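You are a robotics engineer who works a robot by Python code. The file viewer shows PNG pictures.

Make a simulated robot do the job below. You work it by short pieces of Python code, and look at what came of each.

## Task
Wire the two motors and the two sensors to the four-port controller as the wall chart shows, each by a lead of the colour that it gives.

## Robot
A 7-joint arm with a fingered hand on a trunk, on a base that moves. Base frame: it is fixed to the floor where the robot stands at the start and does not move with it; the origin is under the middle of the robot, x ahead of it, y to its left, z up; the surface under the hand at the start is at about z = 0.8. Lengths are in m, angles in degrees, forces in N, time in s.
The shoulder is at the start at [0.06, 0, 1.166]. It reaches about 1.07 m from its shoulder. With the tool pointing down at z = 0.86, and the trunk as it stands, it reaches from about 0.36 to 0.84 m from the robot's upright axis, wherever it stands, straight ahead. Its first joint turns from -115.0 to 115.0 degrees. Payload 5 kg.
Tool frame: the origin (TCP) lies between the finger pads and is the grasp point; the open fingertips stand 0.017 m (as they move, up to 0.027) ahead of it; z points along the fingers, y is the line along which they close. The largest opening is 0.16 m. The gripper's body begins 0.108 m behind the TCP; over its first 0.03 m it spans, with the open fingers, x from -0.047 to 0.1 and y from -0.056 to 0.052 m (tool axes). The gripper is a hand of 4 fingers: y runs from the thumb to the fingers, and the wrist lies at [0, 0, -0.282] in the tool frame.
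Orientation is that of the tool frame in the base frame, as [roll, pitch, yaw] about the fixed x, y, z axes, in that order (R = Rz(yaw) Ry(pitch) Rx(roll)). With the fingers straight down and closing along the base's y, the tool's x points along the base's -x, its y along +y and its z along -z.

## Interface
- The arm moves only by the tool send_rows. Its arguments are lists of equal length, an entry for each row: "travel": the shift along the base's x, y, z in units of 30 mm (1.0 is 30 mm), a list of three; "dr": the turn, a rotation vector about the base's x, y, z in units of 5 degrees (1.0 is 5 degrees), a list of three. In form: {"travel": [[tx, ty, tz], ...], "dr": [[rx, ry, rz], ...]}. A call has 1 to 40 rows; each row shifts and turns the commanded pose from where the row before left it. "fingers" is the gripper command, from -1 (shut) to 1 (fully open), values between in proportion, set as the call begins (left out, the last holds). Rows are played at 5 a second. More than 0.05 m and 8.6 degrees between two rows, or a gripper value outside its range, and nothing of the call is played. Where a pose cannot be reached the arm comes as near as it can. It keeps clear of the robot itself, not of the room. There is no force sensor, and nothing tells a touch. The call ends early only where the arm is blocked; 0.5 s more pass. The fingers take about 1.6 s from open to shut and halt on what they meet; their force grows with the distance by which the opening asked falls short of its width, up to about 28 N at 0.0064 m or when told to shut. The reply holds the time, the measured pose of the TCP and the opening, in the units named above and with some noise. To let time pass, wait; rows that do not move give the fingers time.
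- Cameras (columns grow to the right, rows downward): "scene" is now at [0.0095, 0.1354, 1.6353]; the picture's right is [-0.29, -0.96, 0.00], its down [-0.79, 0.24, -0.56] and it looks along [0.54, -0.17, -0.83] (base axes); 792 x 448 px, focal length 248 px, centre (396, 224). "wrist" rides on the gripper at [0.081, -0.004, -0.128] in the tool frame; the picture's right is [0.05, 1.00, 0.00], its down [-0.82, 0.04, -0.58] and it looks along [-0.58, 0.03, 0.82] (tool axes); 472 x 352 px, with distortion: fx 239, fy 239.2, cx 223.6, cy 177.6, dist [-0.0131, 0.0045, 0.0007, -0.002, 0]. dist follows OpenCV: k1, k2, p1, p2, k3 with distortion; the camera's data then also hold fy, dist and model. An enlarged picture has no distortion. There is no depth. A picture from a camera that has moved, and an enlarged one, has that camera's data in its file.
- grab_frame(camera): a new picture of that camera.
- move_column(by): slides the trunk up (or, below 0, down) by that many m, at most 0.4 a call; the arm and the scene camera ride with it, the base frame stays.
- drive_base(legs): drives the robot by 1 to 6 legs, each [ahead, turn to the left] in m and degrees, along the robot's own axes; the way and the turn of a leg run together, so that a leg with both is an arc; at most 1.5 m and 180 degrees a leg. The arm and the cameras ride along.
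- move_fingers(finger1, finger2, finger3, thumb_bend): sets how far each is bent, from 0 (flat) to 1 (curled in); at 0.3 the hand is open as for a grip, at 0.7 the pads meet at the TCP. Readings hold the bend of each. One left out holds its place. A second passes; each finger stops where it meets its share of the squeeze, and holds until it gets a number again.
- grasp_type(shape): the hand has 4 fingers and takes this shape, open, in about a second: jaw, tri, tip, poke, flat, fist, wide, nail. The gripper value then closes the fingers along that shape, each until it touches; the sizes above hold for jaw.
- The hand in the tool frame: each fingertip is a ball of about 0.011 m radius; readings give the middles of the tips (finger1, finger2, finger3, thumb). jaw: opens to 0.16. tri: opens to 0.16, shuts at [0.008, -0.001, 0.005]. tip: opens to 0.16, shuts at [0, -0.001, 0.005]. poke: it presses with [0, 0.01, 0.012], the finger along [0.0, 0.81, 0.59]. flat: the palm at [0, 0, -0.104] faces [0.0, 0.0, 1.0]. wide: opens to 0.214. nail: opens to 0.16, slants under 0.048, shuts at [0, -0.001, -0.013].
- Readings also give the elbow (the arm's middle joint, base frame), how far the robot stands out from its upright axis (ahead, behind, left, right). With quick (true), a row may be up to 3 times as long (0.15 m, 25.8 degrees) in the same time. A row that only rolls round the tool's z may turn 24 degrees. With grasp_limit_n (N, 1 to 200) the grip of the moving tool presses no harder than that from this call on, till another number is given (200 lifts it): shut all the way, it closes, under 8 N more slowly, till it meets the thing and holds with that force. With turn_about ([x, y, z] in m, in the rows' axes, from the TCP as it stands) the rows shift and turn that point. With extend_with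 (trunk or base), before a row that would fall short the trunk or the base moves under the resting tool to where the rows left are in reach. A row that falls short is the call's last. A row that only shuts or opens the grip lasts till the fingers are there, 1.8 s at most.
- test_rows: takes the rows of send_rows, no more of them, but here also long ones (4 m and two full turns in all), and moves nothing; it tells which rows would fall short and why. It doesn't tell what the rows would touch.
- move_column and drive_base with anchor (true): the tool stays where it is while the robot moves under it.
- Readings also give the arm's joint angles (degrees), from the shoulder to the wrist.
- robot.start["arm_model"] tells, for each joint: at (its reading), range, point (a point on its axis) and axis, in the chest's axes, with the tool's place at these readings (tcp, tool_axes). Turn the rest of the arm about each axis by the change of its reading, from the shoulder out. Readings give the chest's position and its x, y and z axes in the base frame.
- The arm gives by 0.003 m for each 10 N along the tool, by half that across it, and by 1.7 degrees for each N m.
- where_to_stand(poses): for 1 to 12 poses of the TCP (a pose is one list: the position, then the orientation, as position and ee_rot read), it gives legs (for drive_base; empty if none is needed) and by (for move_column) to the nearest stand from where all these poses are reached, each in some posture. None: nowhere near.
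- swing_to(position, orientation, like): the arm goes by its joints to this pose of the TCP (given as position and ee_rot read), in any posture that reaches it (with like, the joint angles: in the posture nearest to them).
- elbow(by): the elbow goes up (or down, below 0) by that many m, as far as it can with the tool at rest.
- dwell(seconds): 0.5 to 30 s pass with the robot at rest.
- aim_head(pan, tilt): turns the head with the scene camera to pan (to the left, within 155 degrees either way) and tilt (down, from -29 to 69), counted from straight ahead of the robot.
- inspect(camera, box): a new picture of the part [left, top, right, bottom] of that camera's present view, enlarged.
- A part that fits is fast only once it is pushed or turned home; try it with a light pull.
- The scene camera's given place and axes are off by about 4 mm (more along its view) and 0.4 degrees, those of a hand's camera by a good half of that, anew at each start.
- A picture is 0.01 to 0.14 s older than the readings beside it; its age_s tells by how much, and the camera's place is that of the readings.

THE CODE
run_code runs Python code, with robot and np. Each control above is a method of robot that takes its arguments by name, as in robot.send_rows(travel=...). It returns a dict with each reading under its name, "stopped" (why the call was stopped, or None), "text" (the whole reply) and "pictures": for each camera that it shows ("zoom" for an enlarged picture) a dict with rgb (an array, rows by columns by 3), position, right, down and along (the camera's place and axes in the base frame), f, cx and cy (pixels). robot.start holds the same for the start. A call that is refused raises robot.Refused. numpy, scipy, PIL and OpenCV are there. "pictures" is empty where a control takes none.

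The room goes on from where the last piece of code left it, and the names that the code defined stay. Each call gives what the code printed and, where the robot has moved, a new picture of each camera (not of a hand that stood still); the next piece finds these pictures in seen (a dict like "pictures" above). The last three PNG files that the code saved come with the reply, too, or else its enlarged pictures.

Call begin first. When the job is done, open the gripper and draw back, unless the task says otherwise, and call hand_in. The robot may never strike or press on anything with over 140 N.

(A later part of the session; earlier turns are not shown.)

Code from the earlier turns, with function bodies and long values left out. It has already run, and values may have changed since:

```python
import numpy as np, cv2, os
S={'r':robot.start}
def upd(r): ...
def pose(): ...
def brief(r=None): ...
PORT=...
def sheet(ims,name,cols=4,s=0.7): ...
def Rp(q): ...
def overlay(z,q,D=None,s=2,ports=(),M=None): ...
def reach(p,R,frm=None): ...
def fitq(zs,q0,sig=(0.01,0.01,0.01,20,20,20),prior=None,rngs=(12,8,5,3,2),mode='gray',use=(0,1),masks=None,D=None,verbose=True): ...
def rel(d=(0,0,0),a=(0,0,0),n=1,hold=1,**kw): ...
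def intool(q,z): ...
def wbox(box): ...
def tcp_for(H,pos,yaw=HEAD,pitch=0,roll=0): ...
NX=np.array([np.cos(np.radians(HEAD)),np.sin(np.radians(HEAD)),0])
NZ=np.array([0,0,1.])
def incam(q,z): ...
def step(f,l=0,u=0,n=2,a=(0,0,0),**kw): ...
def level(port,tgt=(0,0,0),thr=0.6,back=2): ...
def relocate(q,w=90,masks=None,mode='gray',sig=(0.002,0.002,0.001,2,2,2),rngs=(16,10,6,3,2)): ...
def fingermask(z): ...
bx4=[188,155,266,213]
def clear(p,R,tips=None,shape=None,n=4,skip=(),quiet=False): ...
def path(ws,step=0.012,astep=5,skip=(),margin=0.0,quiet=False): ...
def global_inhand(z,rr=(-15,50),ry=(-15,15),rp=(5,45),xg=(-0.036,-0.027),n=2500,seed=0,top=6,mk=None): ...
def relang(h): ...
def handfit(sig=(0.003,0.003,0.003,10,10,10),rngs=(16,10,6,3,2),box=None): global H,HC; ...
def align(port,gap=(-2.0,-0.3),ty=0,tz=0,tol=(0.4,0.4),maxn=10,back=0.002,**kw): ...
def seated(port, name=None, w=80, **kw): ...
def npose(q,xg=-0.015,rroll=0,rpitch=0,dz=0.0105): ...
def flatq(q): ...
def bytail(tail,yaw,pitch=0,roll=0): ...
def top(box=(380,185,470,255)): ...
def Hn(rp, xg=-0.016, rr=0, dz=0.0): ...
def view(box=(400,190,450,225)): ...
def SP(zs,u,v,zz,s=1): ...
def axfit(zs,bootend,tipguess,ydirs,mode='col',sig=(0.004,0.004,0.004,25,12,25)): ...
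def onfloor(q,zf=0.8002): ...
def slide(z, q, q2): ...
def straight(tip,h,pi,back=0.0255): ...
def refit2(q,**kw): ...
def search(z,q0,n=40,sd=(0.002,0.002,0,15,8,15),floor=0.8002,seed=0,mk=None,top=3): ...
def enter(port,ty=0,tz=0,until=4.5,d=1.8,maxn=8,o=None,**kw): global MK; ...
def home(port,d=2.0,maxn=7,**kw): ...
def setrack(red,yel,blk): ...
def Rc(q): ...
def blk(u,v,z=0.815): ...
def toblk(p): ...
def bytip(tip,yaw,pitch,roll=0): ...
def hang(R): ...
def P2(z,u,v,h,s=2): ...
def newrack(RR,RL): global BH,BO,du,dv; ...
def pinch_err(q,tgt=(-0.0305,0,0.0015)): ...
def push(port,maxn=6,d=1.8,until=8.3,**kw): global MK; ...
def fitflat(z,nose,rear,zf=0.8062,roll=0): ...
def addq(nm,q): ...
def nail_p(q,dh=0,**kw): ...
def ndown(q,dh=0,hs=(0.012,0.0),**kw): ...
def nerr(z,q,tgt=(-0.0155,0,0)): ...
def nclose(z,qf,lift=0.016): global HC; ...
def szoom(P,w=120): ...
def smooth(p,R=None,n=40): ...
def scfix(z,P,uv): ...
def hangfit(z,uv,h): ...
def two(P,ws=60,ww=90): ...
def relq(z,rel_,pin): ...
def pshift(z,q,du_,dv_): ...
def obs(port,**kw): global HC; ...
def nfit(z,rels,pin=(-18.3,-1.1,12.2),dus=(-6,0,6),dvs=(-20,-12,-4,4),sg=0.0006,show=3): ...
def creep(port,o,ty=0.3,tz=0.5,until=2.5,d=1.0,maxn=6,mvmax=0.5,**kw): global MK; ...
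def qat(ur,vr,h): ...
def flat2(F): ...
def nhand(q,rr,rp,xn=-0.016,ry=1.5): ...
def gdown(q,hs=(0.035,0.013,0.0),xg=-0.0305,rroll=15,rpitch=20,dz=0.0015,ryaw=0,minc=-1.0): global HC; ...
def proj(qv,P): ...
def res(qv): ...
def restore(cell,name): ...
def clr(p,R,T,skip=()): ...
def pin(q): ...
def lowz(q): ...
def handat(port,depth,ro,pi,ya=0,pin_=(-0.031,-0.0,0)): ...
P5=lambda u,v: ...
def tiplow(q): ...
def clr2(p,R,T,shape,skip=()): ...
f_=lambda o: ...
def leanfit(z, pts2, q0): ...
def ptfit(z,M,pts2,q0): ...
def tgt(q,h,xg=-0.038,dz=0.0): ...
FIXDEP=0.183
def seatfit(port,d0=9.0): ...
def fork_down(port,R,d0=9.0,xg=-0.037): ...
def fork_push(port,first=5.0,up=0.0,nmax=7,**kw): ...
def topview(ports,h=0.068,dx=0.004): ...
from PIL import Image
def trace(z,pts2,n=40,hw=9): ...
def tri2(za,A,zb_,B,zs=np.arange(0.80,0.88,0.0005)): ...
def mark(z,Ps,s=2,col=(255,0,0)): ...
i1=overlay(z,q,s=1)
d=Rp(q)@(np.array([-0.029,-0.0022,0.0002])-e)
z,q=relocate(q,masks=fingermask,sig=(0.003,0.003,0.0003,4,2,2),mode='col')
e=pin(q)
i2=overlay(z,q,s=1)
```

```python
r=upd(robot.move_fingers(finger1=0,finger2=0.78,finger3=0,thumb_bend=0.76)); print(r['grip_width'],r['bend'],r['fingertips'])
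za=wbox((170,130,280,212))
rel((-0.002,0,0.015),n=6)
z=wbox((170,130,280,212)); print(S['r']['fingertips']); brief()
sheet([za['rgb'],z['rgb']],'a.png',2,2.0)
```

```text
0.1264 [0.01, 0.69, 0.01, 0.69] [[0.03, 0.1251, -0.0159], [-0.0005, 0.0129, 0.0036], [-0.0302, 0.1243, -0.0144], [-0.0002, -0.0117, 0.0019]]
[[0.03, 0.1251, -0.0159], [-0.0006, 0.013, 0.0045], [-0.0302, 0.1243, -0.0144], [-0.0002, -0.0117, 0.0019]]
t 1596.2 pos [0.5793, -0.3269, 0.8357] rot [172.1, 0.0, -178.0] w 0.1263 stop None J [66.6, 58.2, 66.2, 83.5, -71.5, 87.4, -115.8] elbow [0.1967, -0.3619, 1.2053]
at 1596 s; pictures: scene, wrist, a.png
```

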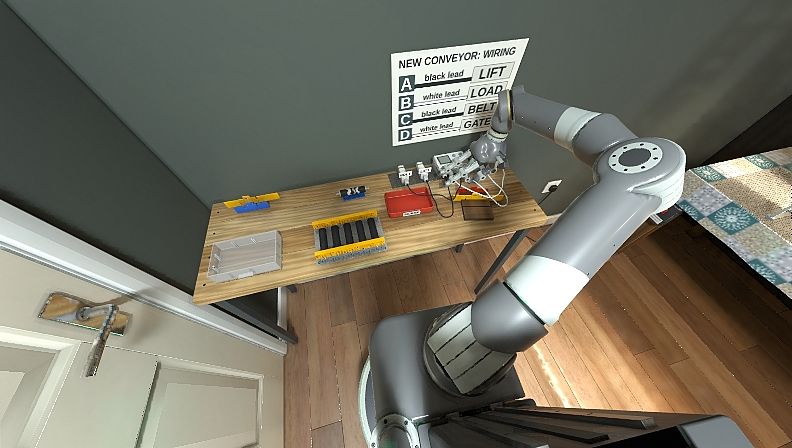

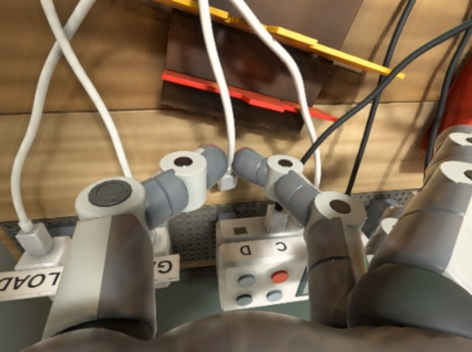

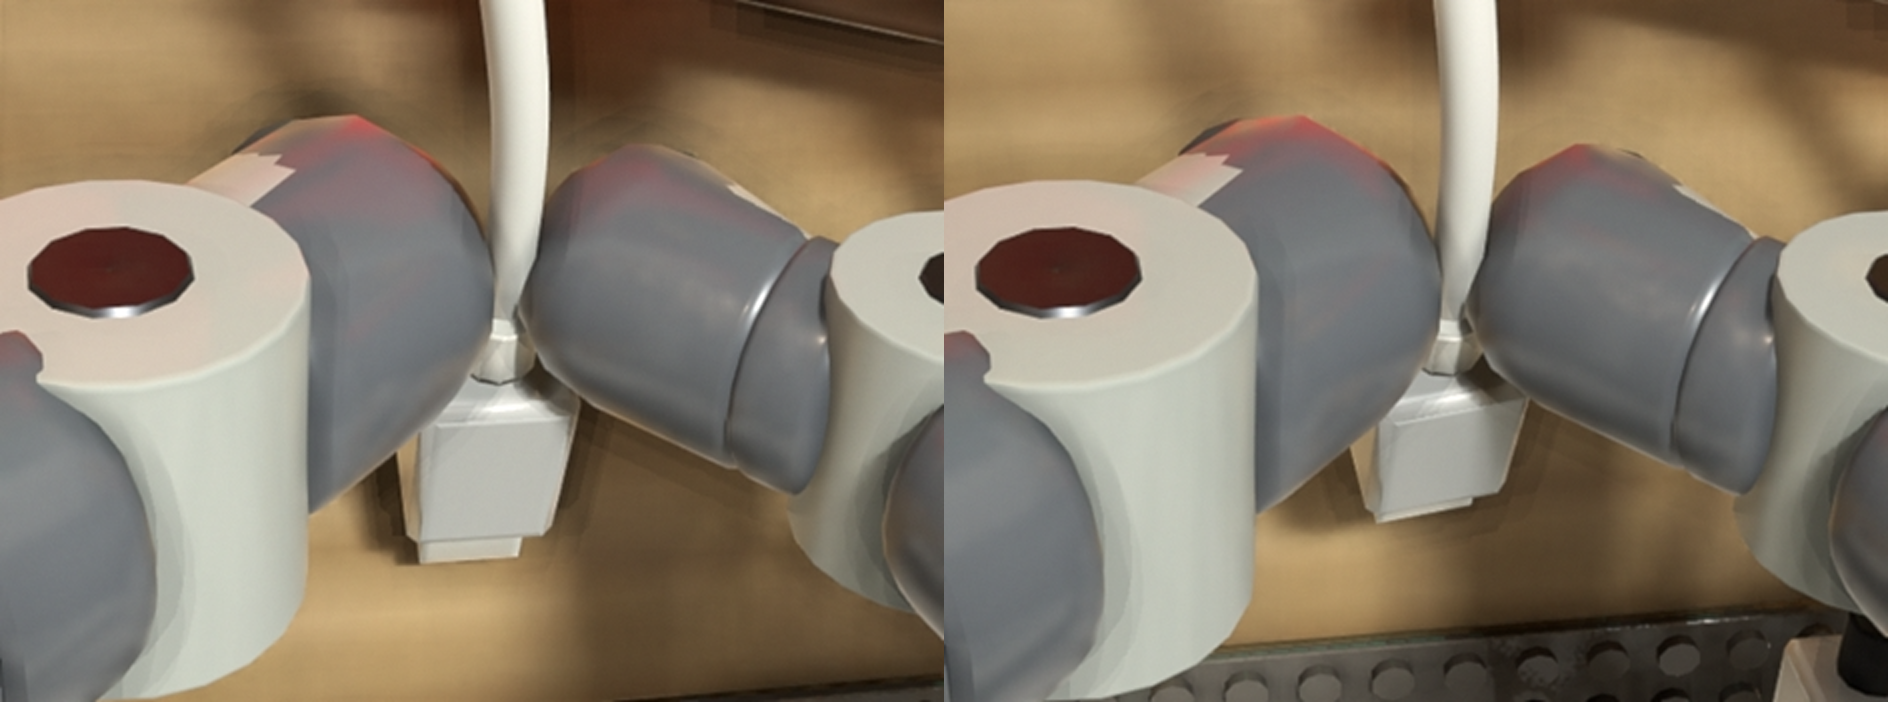

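```python
qh=global_inhand(z,rr=(-5,25),ry=(-12,12),rp=(12,45),xg=(-0.035,-0.026)); i1=overlay(z,qh,s=1)
upd(robot.dwell(seconds=2))
z2=wbox((170,130,280,212))
qh2=global_inhand(z2,rr=(-5,25),ry=(-12,12),rp=(12,45),xg=(-0.035,-0.026)); i2=overlay(z2,qh2,s=1)
print(np.round(qh,4),np.round(qh2,4), lowz(qh2))
sheet([i1,i2],'a.png',2,2.0)
```

```text
0.99 rel roll,yaw,pitch [14.4  1.2 30. ] pinch in plug [-28.8  -0.2   0.4] dep 186.0
0.99 rel roll,yaw,pitch [14.3  1.2 30. ] pinch in plug [-28.4  -0.1   0.2] dep 185.6
0.99 rel roll,yaw,pitch [14.4  1.3 30.1] pinch in plug [-29.4  -0.3   0.5] dep 186.7
0.99 rel roll,yaw,pitch [11.9  1.1 30.1] pinch in plug [-28.5  -0.1   0.3] dep 185.8
0.98 rel roll,yaw,pitch [11.8  1.  29.9] pinch in plug [-27.7   0.    0.1] dep 184.9
0.98 rel roll,yaw,pitch [12.1  1.4 30.2] pinch in plug [-29.7  -0.4   0.6] dep 187.1
[ 0.6043 -0.3226  0.818   5.2129 29.8757 -5.9272] [ 0.6041 -0.3227  0.818   5.2456 29.9225 -3.4505] 0.8103491214404644
at 1599 s; pictures: scene, wrist, a.png
```

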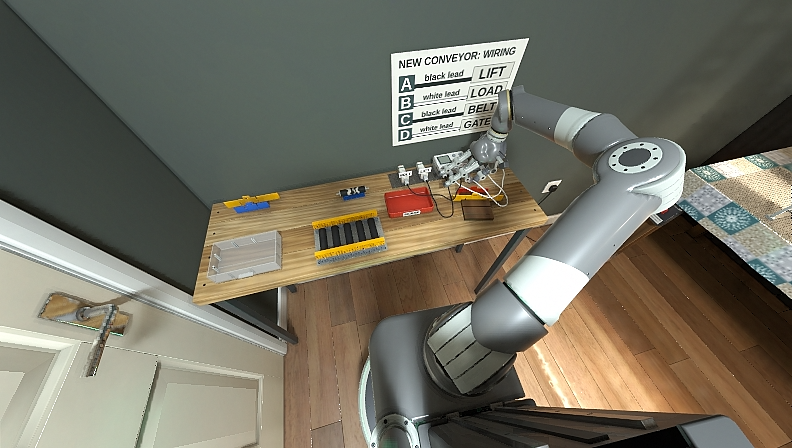

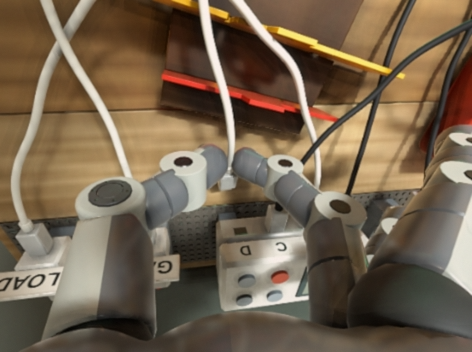

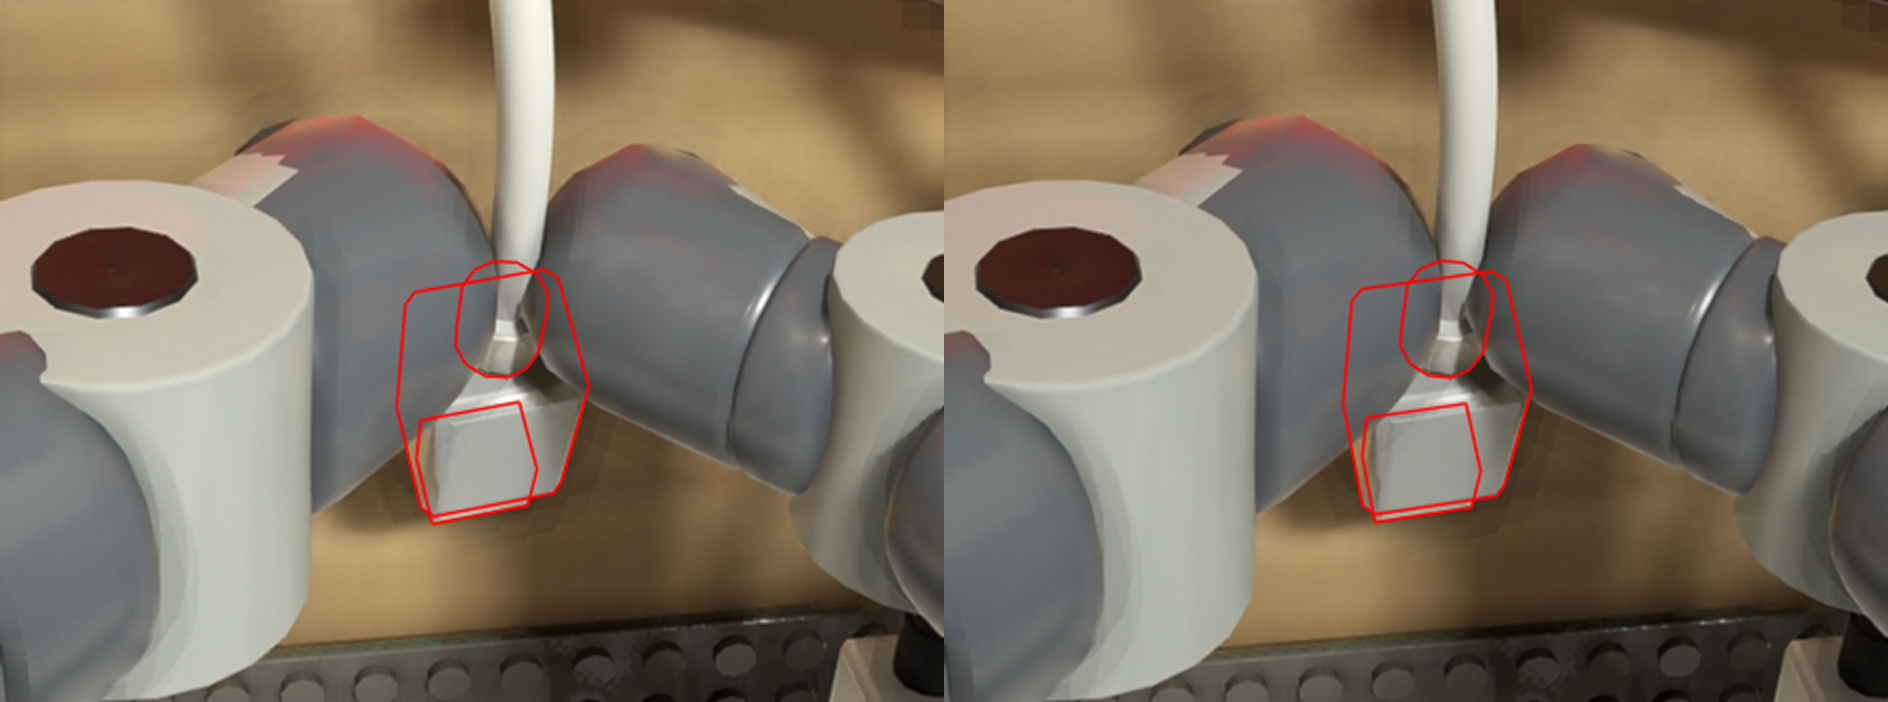

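```python
H=intool(qh2,z2); HC=(incam(qh2,z2) if 'incam' in globals() else None)
for g in (-0.021,-0.009,0):
    p,R=tcp_for(H,PORT['D']+NX*g,roll=1); print(g,np.round(p,4)); clear(p,R,n=6)
print(FIXDEP, HC[0], np.linalg.norm(HC[0]))
```

```text
-0.021 [ 0.5896 -0.3161  0.8386]
[(6.6, 'bootC', 'f2_0'), (17.8, 'plugC', 'f2_0'), (19.0, 'table', 'thumbnail'), (25.7, 'red', 'f2_drum1'), (25.8, 'bootB', 'f2_0'), (26.8, 'redtab', 'f2_drum1')]
-0.009 [ 0.6016 -0.3153  0.8386]
[(0.2, 'bootC', 'f2_0'), (6.9, 'plugC', 'f2_0'), (19.0, 'table', 'thumbnail'), (21.1, 'bootB', 'f2_0'), (21.5, 'bootGATE', 'thumb1'), (21.5, 'plugB', 'f2_drum1')]
0 [ 0.6106 -0.3147  0.8386]
[(-1.1, 'plugC', 'f2_0'), (0.1, 'bootC', 'f2_0'), (16.7, 'ctrl', 'thumb0'), (17.6, 'bootGATE', 'thumb1'), (17.6, 'plugB', 'f2_0'), (17.8, 'bootB', 'f2_drum1')]
0.183 [0.0017 0.0036 0.1858] 0.1858169314636482
at 1599 s; pictures: none, as the robot has not moved
```

```python
p,R=tcp_for(H,PORT['D']-NX*0.024+NZ*0.008,roll=1); print(reach(p,R))
p0,R0=pose()
path([(p0+[-0.002,0.003,0.010],R0)],step=0.004)
path([(p,R)],step=0.003,astep=2); rel()
z=wbox((170,130,280,212)); qh=global_inhand(z,rr=(-5,25),ry=(-12,12),rp=(12,50),xg=(-0.035,-0.026)); print(np.round(qh,4),S['r']['fingertips'])
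sheet([overlay(z,qh,s=2)],'a.png',1,1.0)
```

```text
every row is in reach
fingertips at the last pose, as now bent (base frame): [[0.542, -0.198, 0.875], [0.588, -0.303, 0.847], [0.595, -0.201, 0.903], [0.588, -0.328, 0.844]]
t 1600.0 pos [0.5768, -0.3241, 0.8474] rot [172.1, 0.0, -178.0] w 0.1263 stop None J [67.0, 57.0, 66.7, 84.1, -70.9, 88.0, -116.0] elbow [0.1912, -0.3578, 1.2107]
t 1603.7 pos [0.5872, -0.3175, 0.8476] rot [164.7, 29.4, 177.7] w 0.125 stop None J [90.1, 65.5, 81.0, 106.0, -69.4, 51.6, -101.3] elbow [0.0646, -0.4184, 1.1698]
0.93 rel roll,yaw,pitch [17.6  0.4 30. ] pinch in plug [-31.3  -1.7   1.5] dep 187.3
0.91 rel roll,yaw,pitch [18.   1.  30.1] pinch in plug [-33.1  -2.3   2. ] dep 189.2
0.9 rel roll,yaw,pitch [17.5  0.3 30. ] pinch in plug [-30.4  -1.5   1.2] dep 186.3
[ 0.619  -0.3095  0.8442  4.8756 -0.1906 -4.2854] [[0.0305, 0.1269, -0.0159], [0.0001, 0.015, 0.0042], [-0.0302, 0.1243, -0.0144], [0.0004, -0.0101, 0.0014]]
at 1604 s; pictures: scene, wrist, a.png
```

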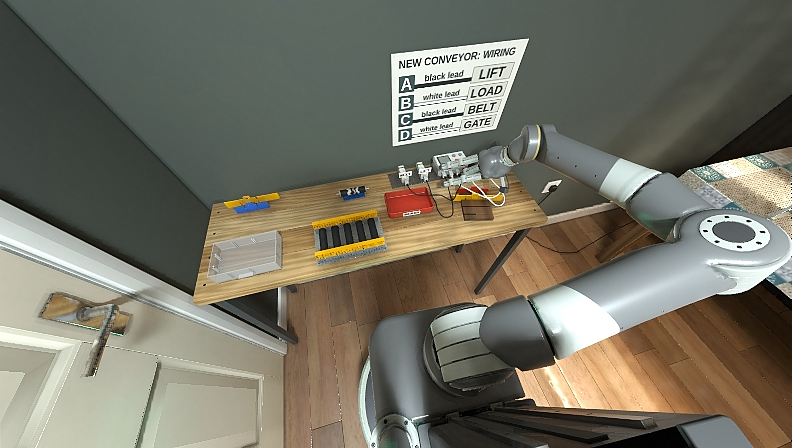

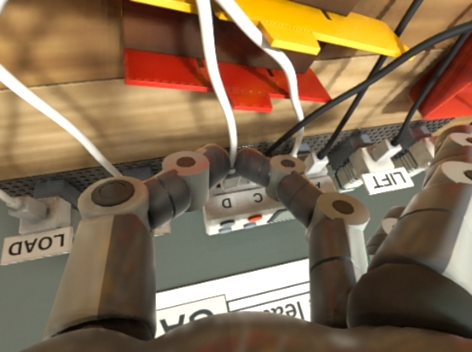

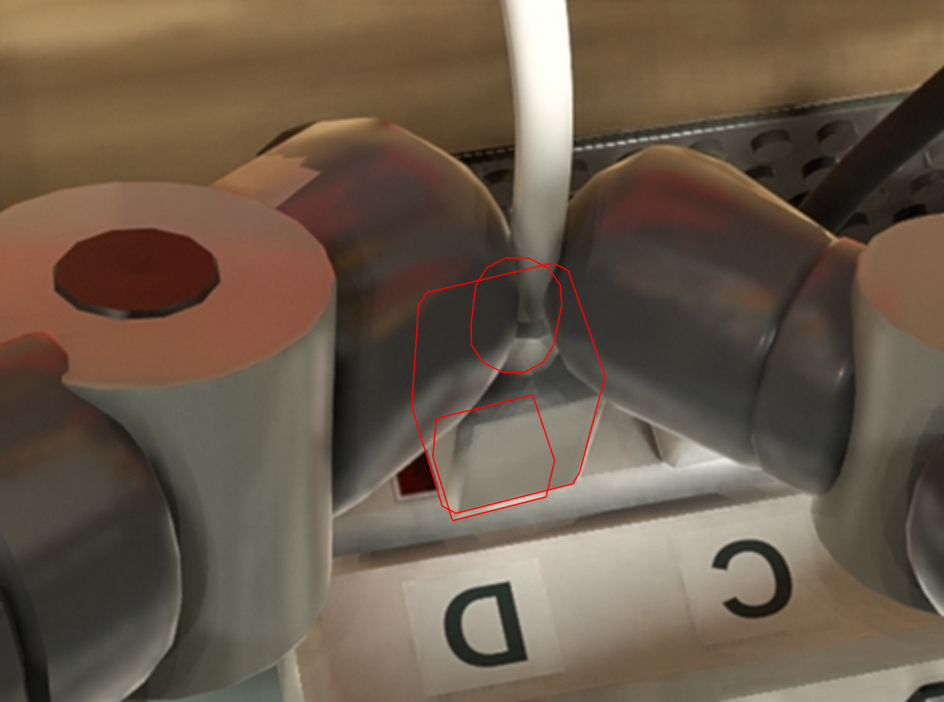

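```python
z=wbox((196,150,270,205))
def enh(im,lo=2,hi=99):
    im=np.asarray(im).astype(np.float32); a,b=np.percentile(im,[lo,hi]); return np.clip((im-a)/(b-a)*255,0,255).astype(np.uint8)
qh2=fitq(z,qh,(0.003,0.003,0.003,5,5,5),rngs=(8,5,3,2,2),mode='col',masks=[fingermask(z)]); pin(qh2)
sheet([cv2.resize(enh(z['rgb']),None,fx=2,fy=2,interpolation=cv2.INTER_CUBIC),overlay(z,qh2,s=2,M=S['M'][0])],'a.png',2,1.0)
zs=szoom([0.615,-0.305,0.84],45); Image.fromarray(zs['rgb']).save('zs.png')
```

```text
q [ 0.6194 -0.3093  0.844 ] [ 4.7 -0.2 -4.2] n 57 med 0.08 sd [1.01 0.23 0.37] [0.5 0.4 0.6]
pinch in plug [-31.8  -2.7   1.5] rel [17.5  0.5 30. ]
at 1605 s; pictures: a.png, zs.png
```

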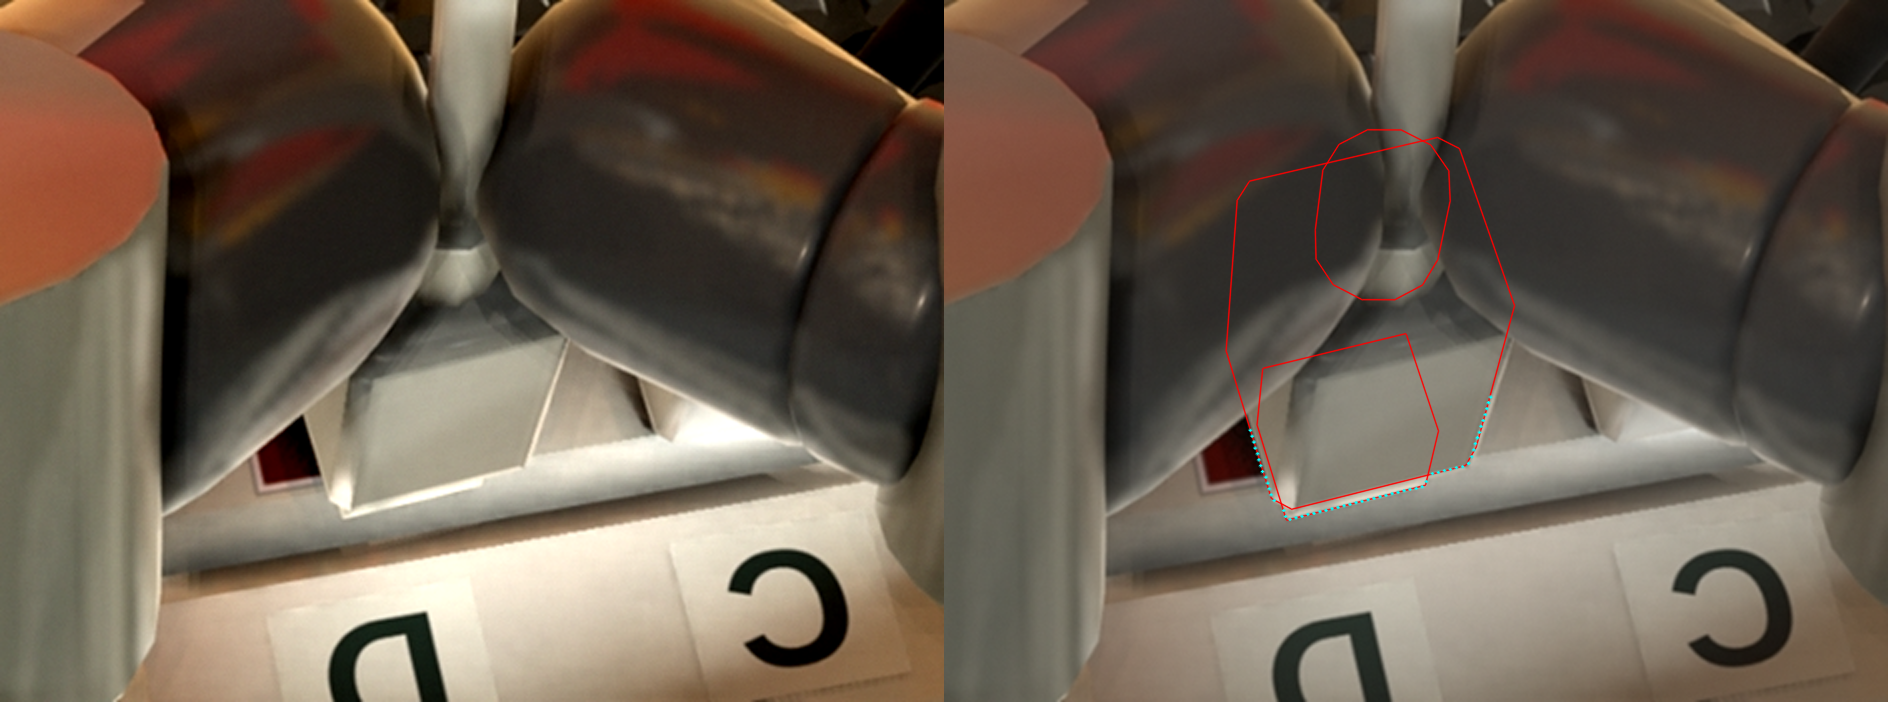

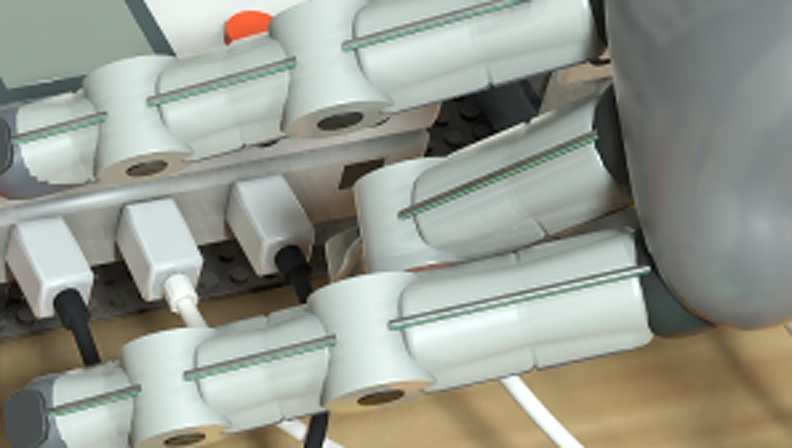

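```python
OPT=dict(bxx=bx4,ysel=(-0.012,0.04)); print(bx4)
MK=fingermask; FIXDEP=0.1865
HC=incam(qh2,z); HC=(HC[0]*FIXDEP/np.linalg.norm(HC[0]),HC[1])
o=obs('D',**OPT); i1=S['ov']; o=obs('D',**OPT)
level('D'); o=obs('D',**OPT); o=obs('D',**OPT); i2=S['ov']
clear(*pose()); sheet([i1,i2],'a.png',2,1.0)
```

```text
[188, 155, 266, 213]
tip [-12.92   1.85   8.91] rigid [-12.98   1.78   8.97] ypr [ 1.1 -0.1 -4.1] moved 0.04 dep 186.6 fix [ 0.5 -0.8  0.5] ncc 0.98
tip [-12.94   1.87   8.91] rigid [-12.99   1.84   8.93] ypr [ 1.1 -0.1 -4. ] moved 0.02 dep 186.6 fix [ 0.5 -0.8  0.5] ncc 0.98
tip [-15.63   1.77   7.18] rigid [-15.46   1.52   7.63] ypr [ 0.2  0.6 -4.7] moved 0.42 dep 186.5 fix [-0.3 -0.4  0.6] ncc 0.97
tip [-15.61   1.59   7.25] rigid [-15.73   1.57   7.03] ypr [ 0.3  0.4 -3.2] moved 0.21 dep 186.5 fix [-0.3 -0.4  0.6] ncc 0.97
[(12.7, 'bootC', 'f2_0'), (23.1, 'plugC', 'f2_0'), (25.6, 'redtab', 'thumbdrum1'), (26.1, 'table', 'thumbnail')]
at 1607 s; pictures: scene, wrist, a.png
```

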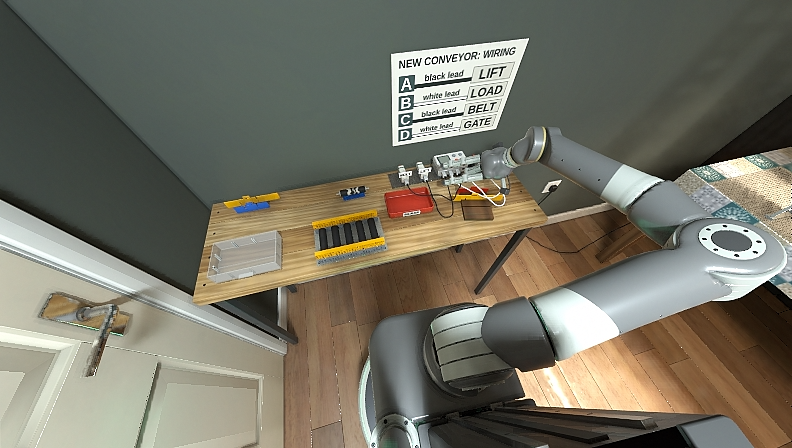

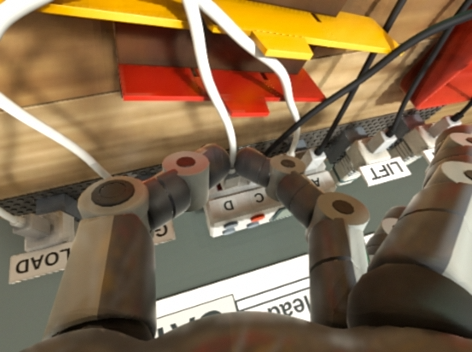

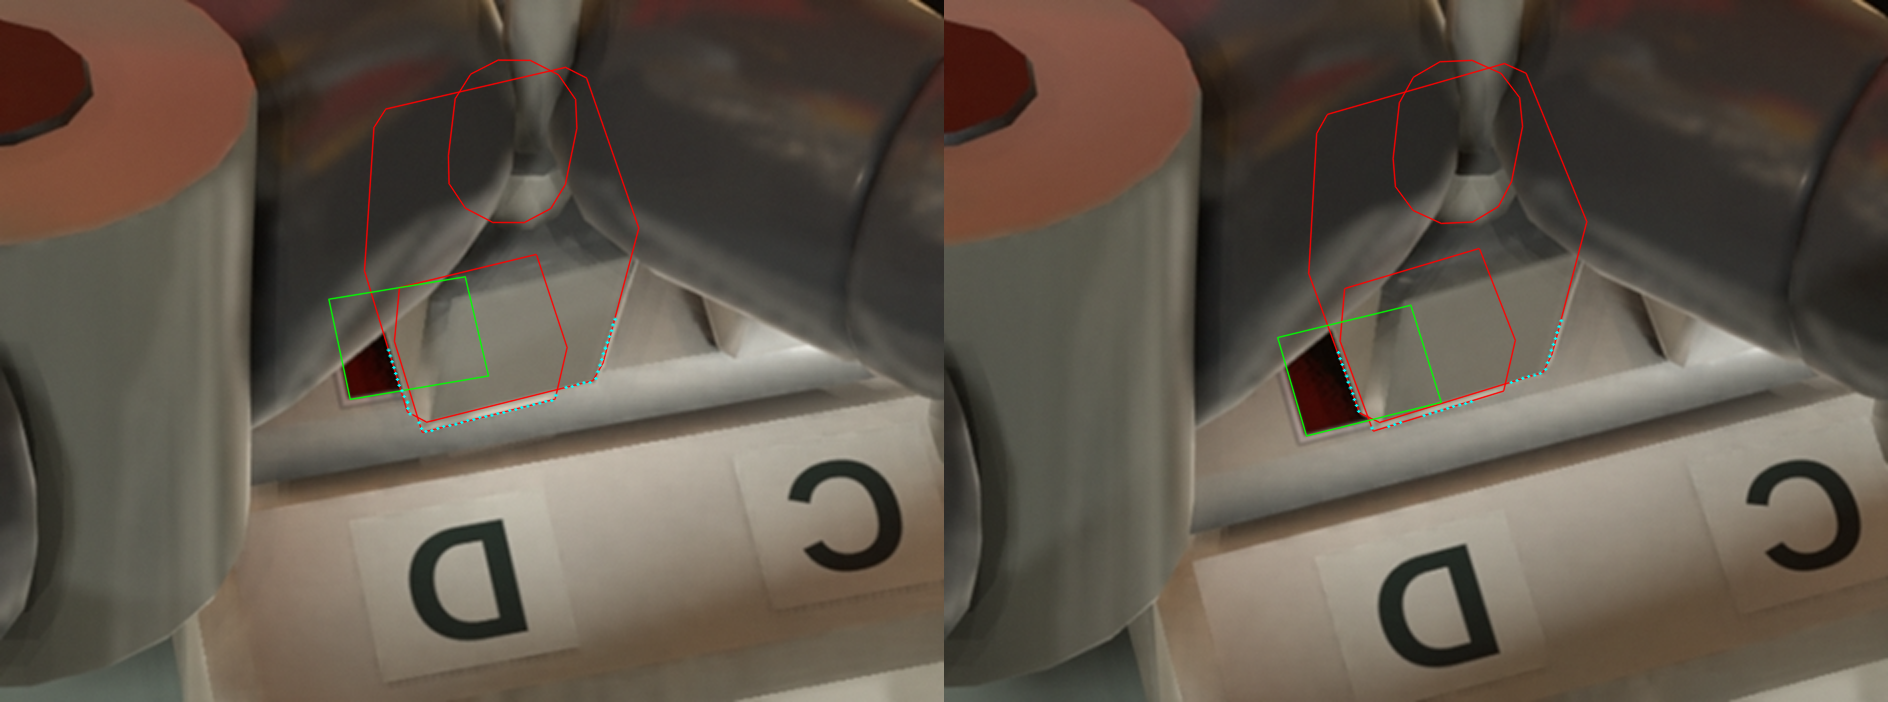

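```python
o=obs('D',**OPT)
for k in range(3):
    step(min(4,-5-o[0]),(0-o[1])*0.7,(0.3-o[2])*0.6,n=2); o=obs('D',**OPT)
i1=S['ov']; print(relang(intool(S['q'],S['z'])),S['r']['fingertips']); clear(*pose())
sheet([i1,cv2.resize(enh(S['z']['rgb']),None,fx=2,fy=2,interpolation=cv2.INTER_CUBIC)],'a.png',2,1.0)
```

```text
tip [-15.61   1.61   7.29] rigid [-15.66   1.58   7.28] ypr [ 0.3  0.  -2.8] moved 0.02 dep 186.6 fix [-0.3 -0.4  0.6] ncc 0.97
tip [-11.69   1.05   3.56] rigid [-11.66   0.96   3.6 ] ypr [ 0.7 -0.1 -6.2] moved 0.1 dep 186.5 fix [ 0.7 -1.4  1.2] ncc 0.97
tip [-8.3  -0.27  1.82] rigid [-8.33  0.41  1.85] ypr [-1.   1.1 -3.4] moved 0.43 dep 186.4 fix [ 0.2 -1.4 -0. ] ncc 0.96
tip [-4.68  0.41  0.43] rigid [-4.69  0.42  0.44] ypr [-1.2  1.3 -4.5] moved 0.01 dep 186.5 fix [ 0.  -0.3 -0.3] ncc 0.95
[21.7  1.8 31.1] [[0.0305, 0.1269, -0.0159], [0.0001, 0.015, 0.0042], [-0.0302, 0.1243, -0.0144], [0.0004, -0.0101, 0.0014]]
[(2.5, 'bootC', 'f2_0'), (12.0, 'plugC', 'f2_0'), (19.3, 'table', 'thumbnail'), (24.1, 'bootB', 'f2_0')]
at 1610 s; pictures: scene, wrist, a.png
```

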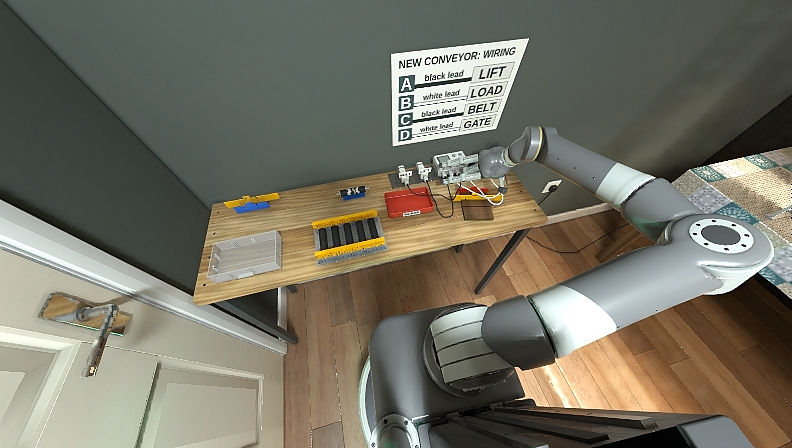

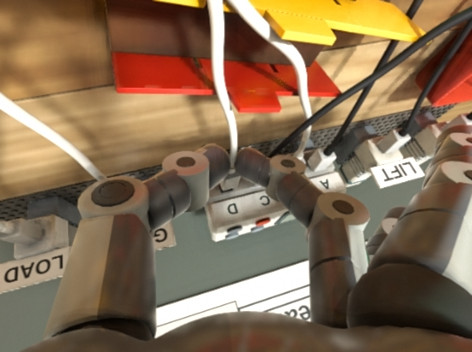

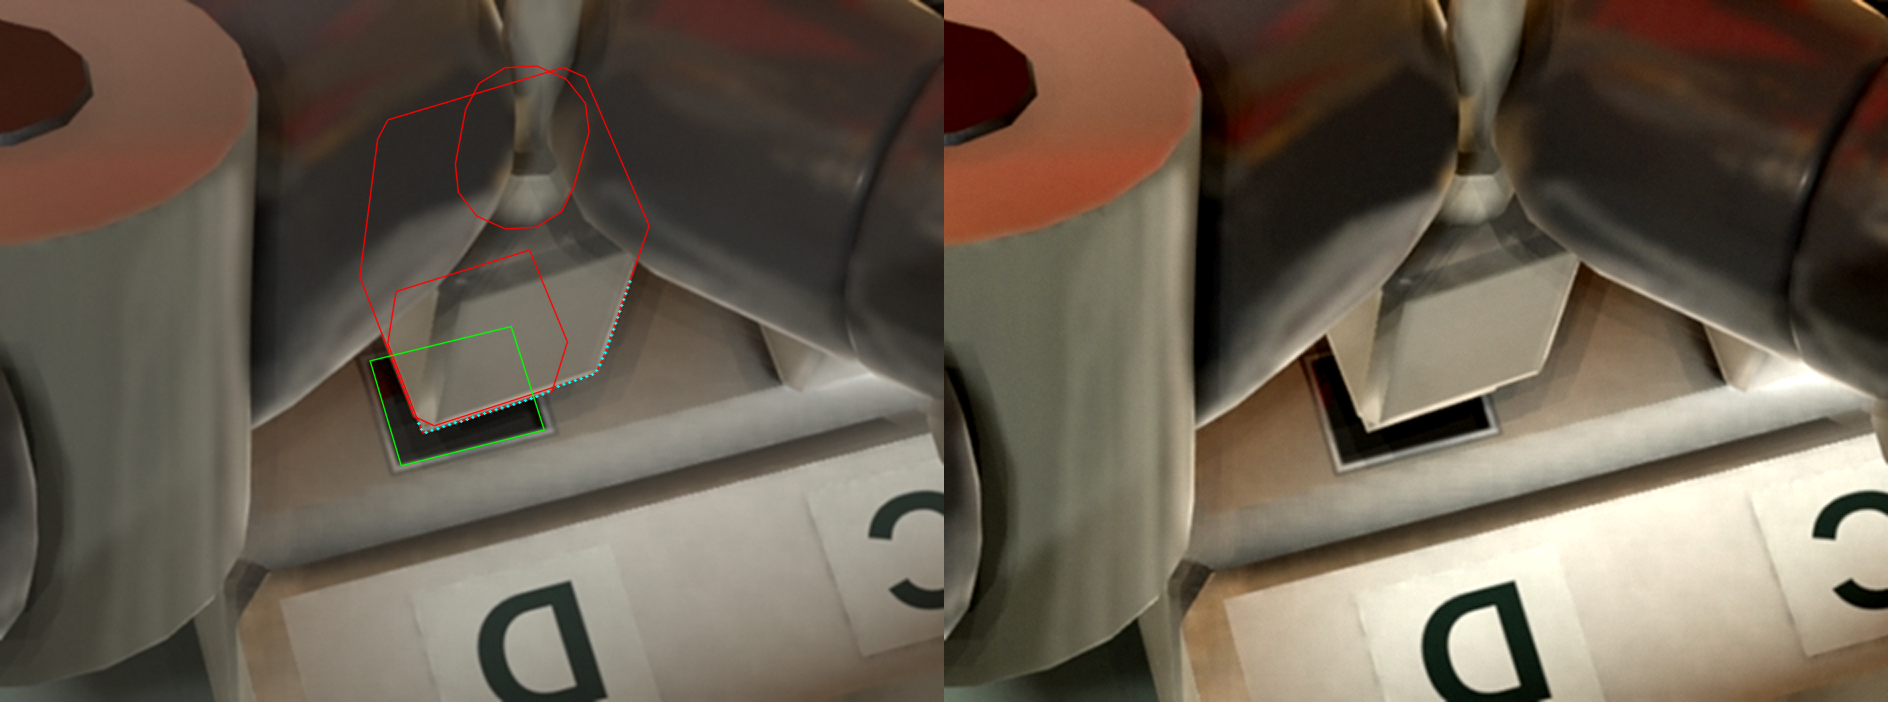

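```python
o,ok=align('D',tz=0.3,gap=(-2.0,-0.8),tol=(0.3,0.4),**OPT); print(ok)
sheet([S['ov'],cv2.resize(enh(S['z']['rgb']),None,fx=2,fy=2,interpolation=cv2.INTER_CUBIC)],'a.png',2,1.0)
```

```text
tip [-4.84  0.45  0.48] rigid [-4.84  0.42  0.57] ypr [-1.1  1.6 -3.5] moved 0.03 dep 186.5 fix [ 0.1 -0.3 -0.3] ncc 0.95
tip [-1.62 -0.96  0.32] rigid [-1.64 -0.77  0.28] ypr [-1.3  1.7 -3.2] moved 0.18 dep 186.5 fix [ 0.5 -0.1  0.2] ncc 0.9
tip [-1.91  1.01  0.57] rigid [-1.9   0.8   0.59] ypr [-1.   1.5 -4.1] moved 0.19 dep 186.5 fix [ 1.3 -0.7 -0.4] ncc 0.93
tip [-1.52 -0.71  0.6 ] rigid [-1.54 -0.47  0.56] ypr [-1.3  1.6 -3.6] moved 0.2 dep 186.5 fix [0.5 0.2 0.3] ncc 0.9
tip [-2.38 -0.56  0.23] rigid [-2.35 -0.59  0.29] ypr [-1.4  1.6 -3.5] moved 0.06 dep 186.5 fix [-0.6  0.5 -0.2] ncc 0.92
tip [-1.93  0.5   0.91] rigid [-1.94  0.35  0.91] ypr [-1.1  1.6 -4. ] moved 0.12 dep 186.5 fix [ 0.9 -0.4  0.2] ncc 0.93
tip [-1.12 -0.11  0.06] rigid [-1.11  0.    0.06] ypr [-1.4  1.6 -3.9] moved 0.09 dep 186.5 fix [-0.1 -0.9  0.7] ncc 0.91
True
at 1616 s; pictures: scene, wrist, a.png
```

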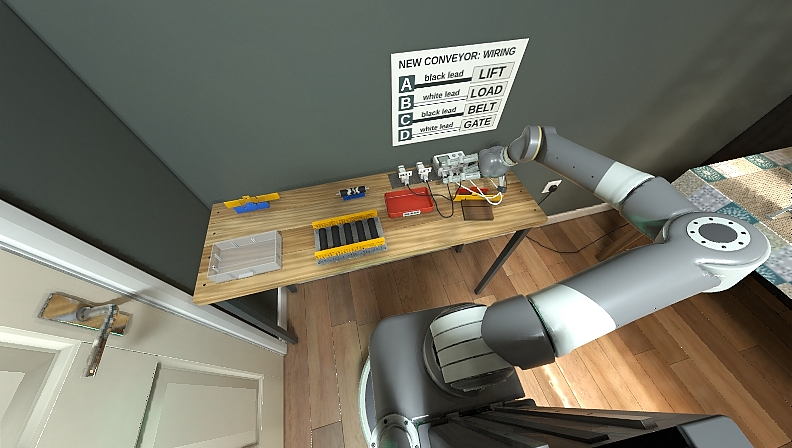

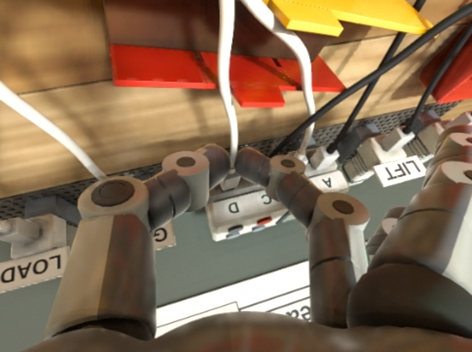

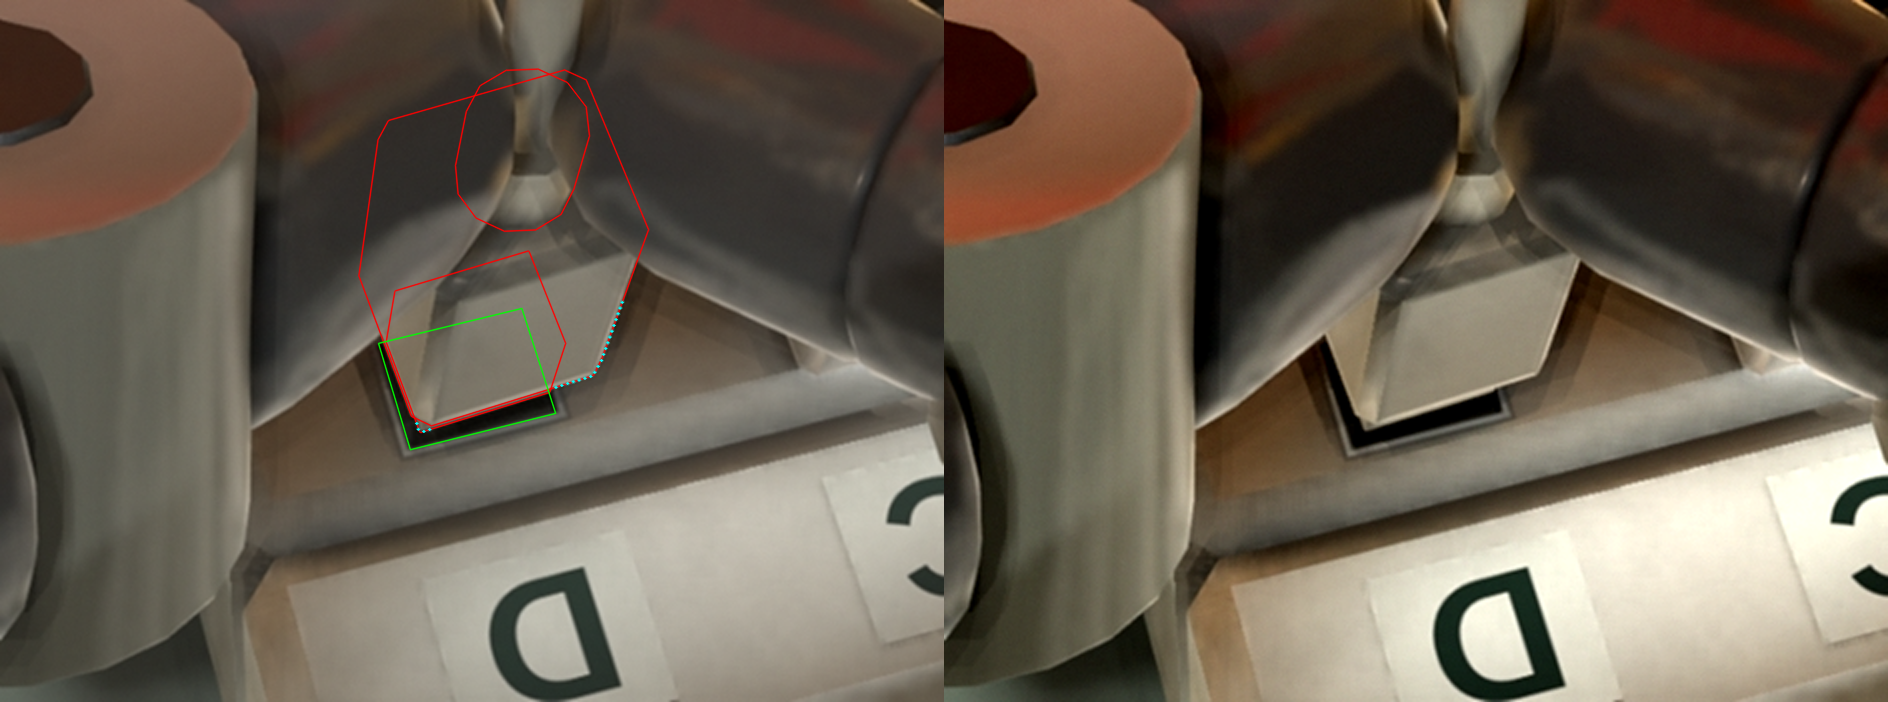

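```python
o=creep('D',o,ty=0,tz=0.2,until=2.5,d=1.1,mvmax=0.7,**OPT); print(S['r']['fingertips'])
```

```text
tip [-0.14 -0.13  0.04] rigid [-0.17  0.39 -0.  ] ypr [-2.8  2.2 -2.9] moved 0.31 dep 186.4 fix [-0.3  0.3  0.6] ncc 0.91
tip [0.71 1.01 0.29] rigid [0.61 0.88 0.06] ypr [-0.9  1.7 -3.5] moved 0.25 dep 186.5 fix [-0.7 -0.2 -0.8] ncc 0.95
tip [1.45 1.24 0.77] rigid [1.53 0.58 1.04] ypr [ 0.7  1.5 -4.1] moved 0.48 dep 186.6 fix [ 0.7  0.6 -0.5] ncc 0.93
tip [ 1.26 -0.87  0.54] rigid [ 1.15 -0.41  0.25] ypr [ 0.5  1.7 -3.2] moved 0.54 dep 186.4 fix [ 0.  -0.3 -0.5] ncc 0.92
tip [ 1.59 -0.44  0.15] rigid [ 1.44 -0.35 -0.23] ypr [ 0.9  2.  -2.9] moved 0.48 dep 186.5 fix [-0.2 -0.8  0.6] ncc 0.94
tip [ 2.29 -0.32  0.36] rigid [ 2.29 -0.4   0.34] ypr [ 1.4  2.  -3.5] moved 0.02 dep 186.5 fix [-0.5  0.3  0.6] ncc 0.94
[[0.0305, 0.1269, -0.0159], [-0.0013, 0.0174, 0.0019], [-0.0302, 0.1243, -0.0144], [-0.0002, -0.0078, 0.0002]]
at 1620 s; pictures: scene, wrist, a.png
```

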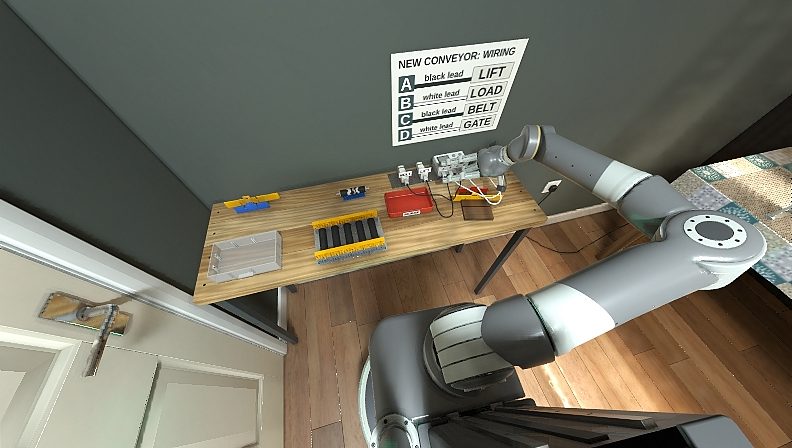

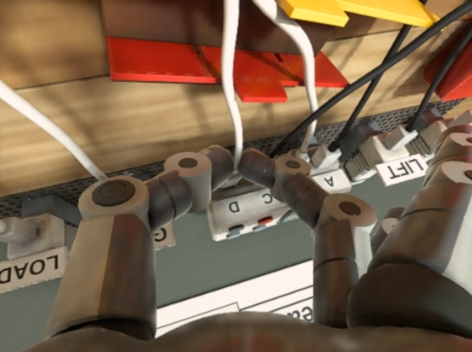

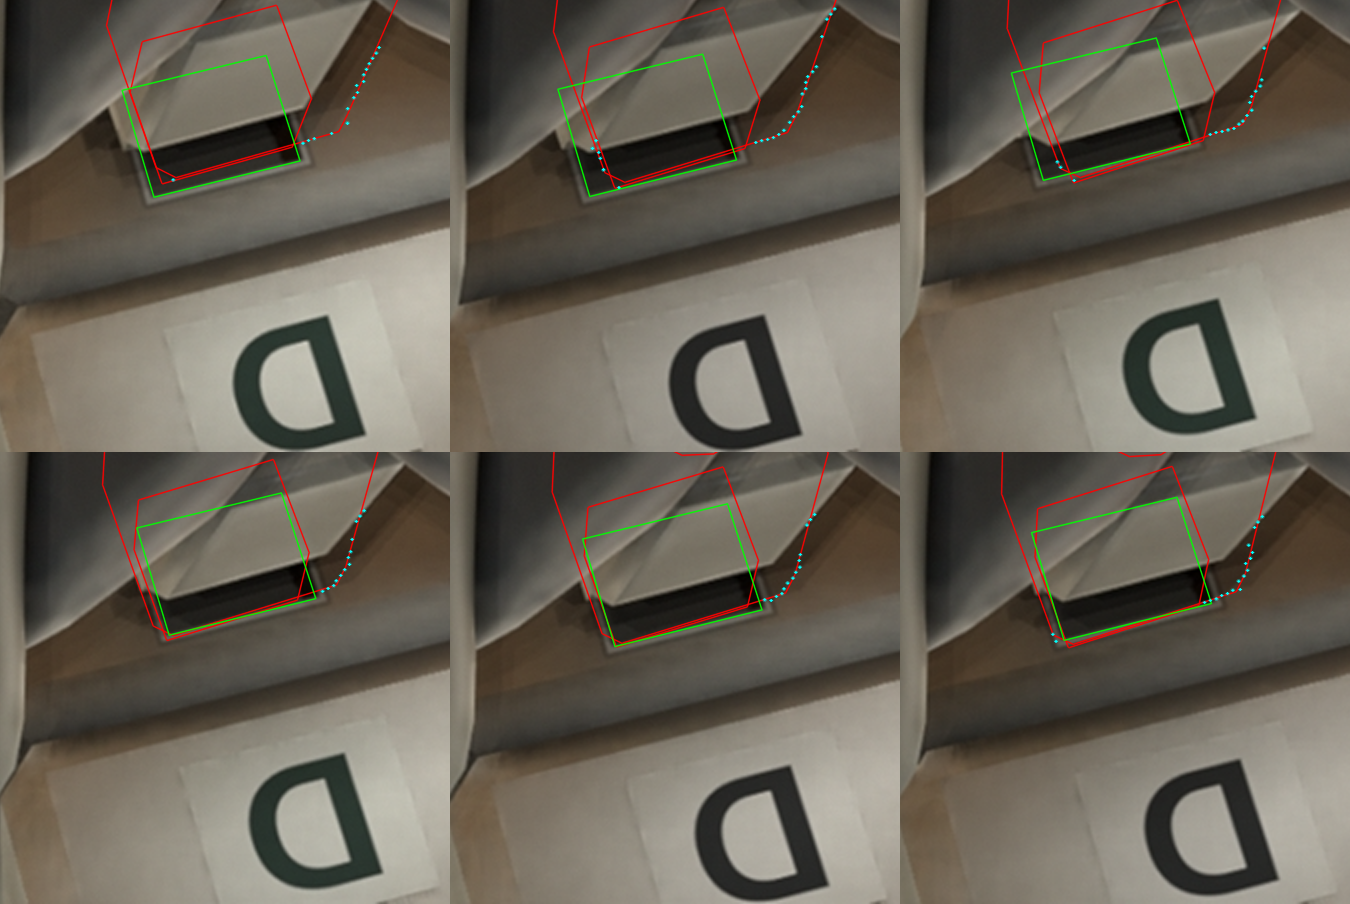

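```python
z0=wbox((196,140,280,203))
step(-9,0,0,n=5)
z=wbox((196,140,280,203)); print(S['r']['fingertips'])
qh=global_inhand(z,rr=(-5,35),ry=(-20,20),rp=(20,60),xg=(-0.035,-0.026)); print(np.round(qh,4))
sheet([cv2.resize(enh(z0['rgb']),None,fx=2,fy=2,interpolation=cv2.INTER_CUBIC),overlay(dict(z,rgb=enh(z['rgb'])),qh,s=2)],'a.png',2,1.0)
```

```text
[[0.0305, 0.1269, -0.0159], [-0.0013, 0.0174, 0.0019], [-0.0302, 0.1243, -0.0144], [-0.0002, -0.0078, 0.0002]]
0.96 rel roll,yaw,pitch [13.   1.3 32.9] pinch in plug [-29.5  -0.9  -1.4] dep 184.6
0.95 rel roll,yaw,pitch [12.9  1.3 32.8] pinch in plug [-29.4  -0.9  -1.4] dep 184.5
0.95 rel roll,yaw,pitch [13.   1.7 32.8] pinch in plug [-30.3  -1.2  -1.2] dep 185.4
[ 0.6265 -0.3085  0.839   3.5955  2.8301  4.1374]
at 1621 s; pictures: scene, wrist, a.png
```

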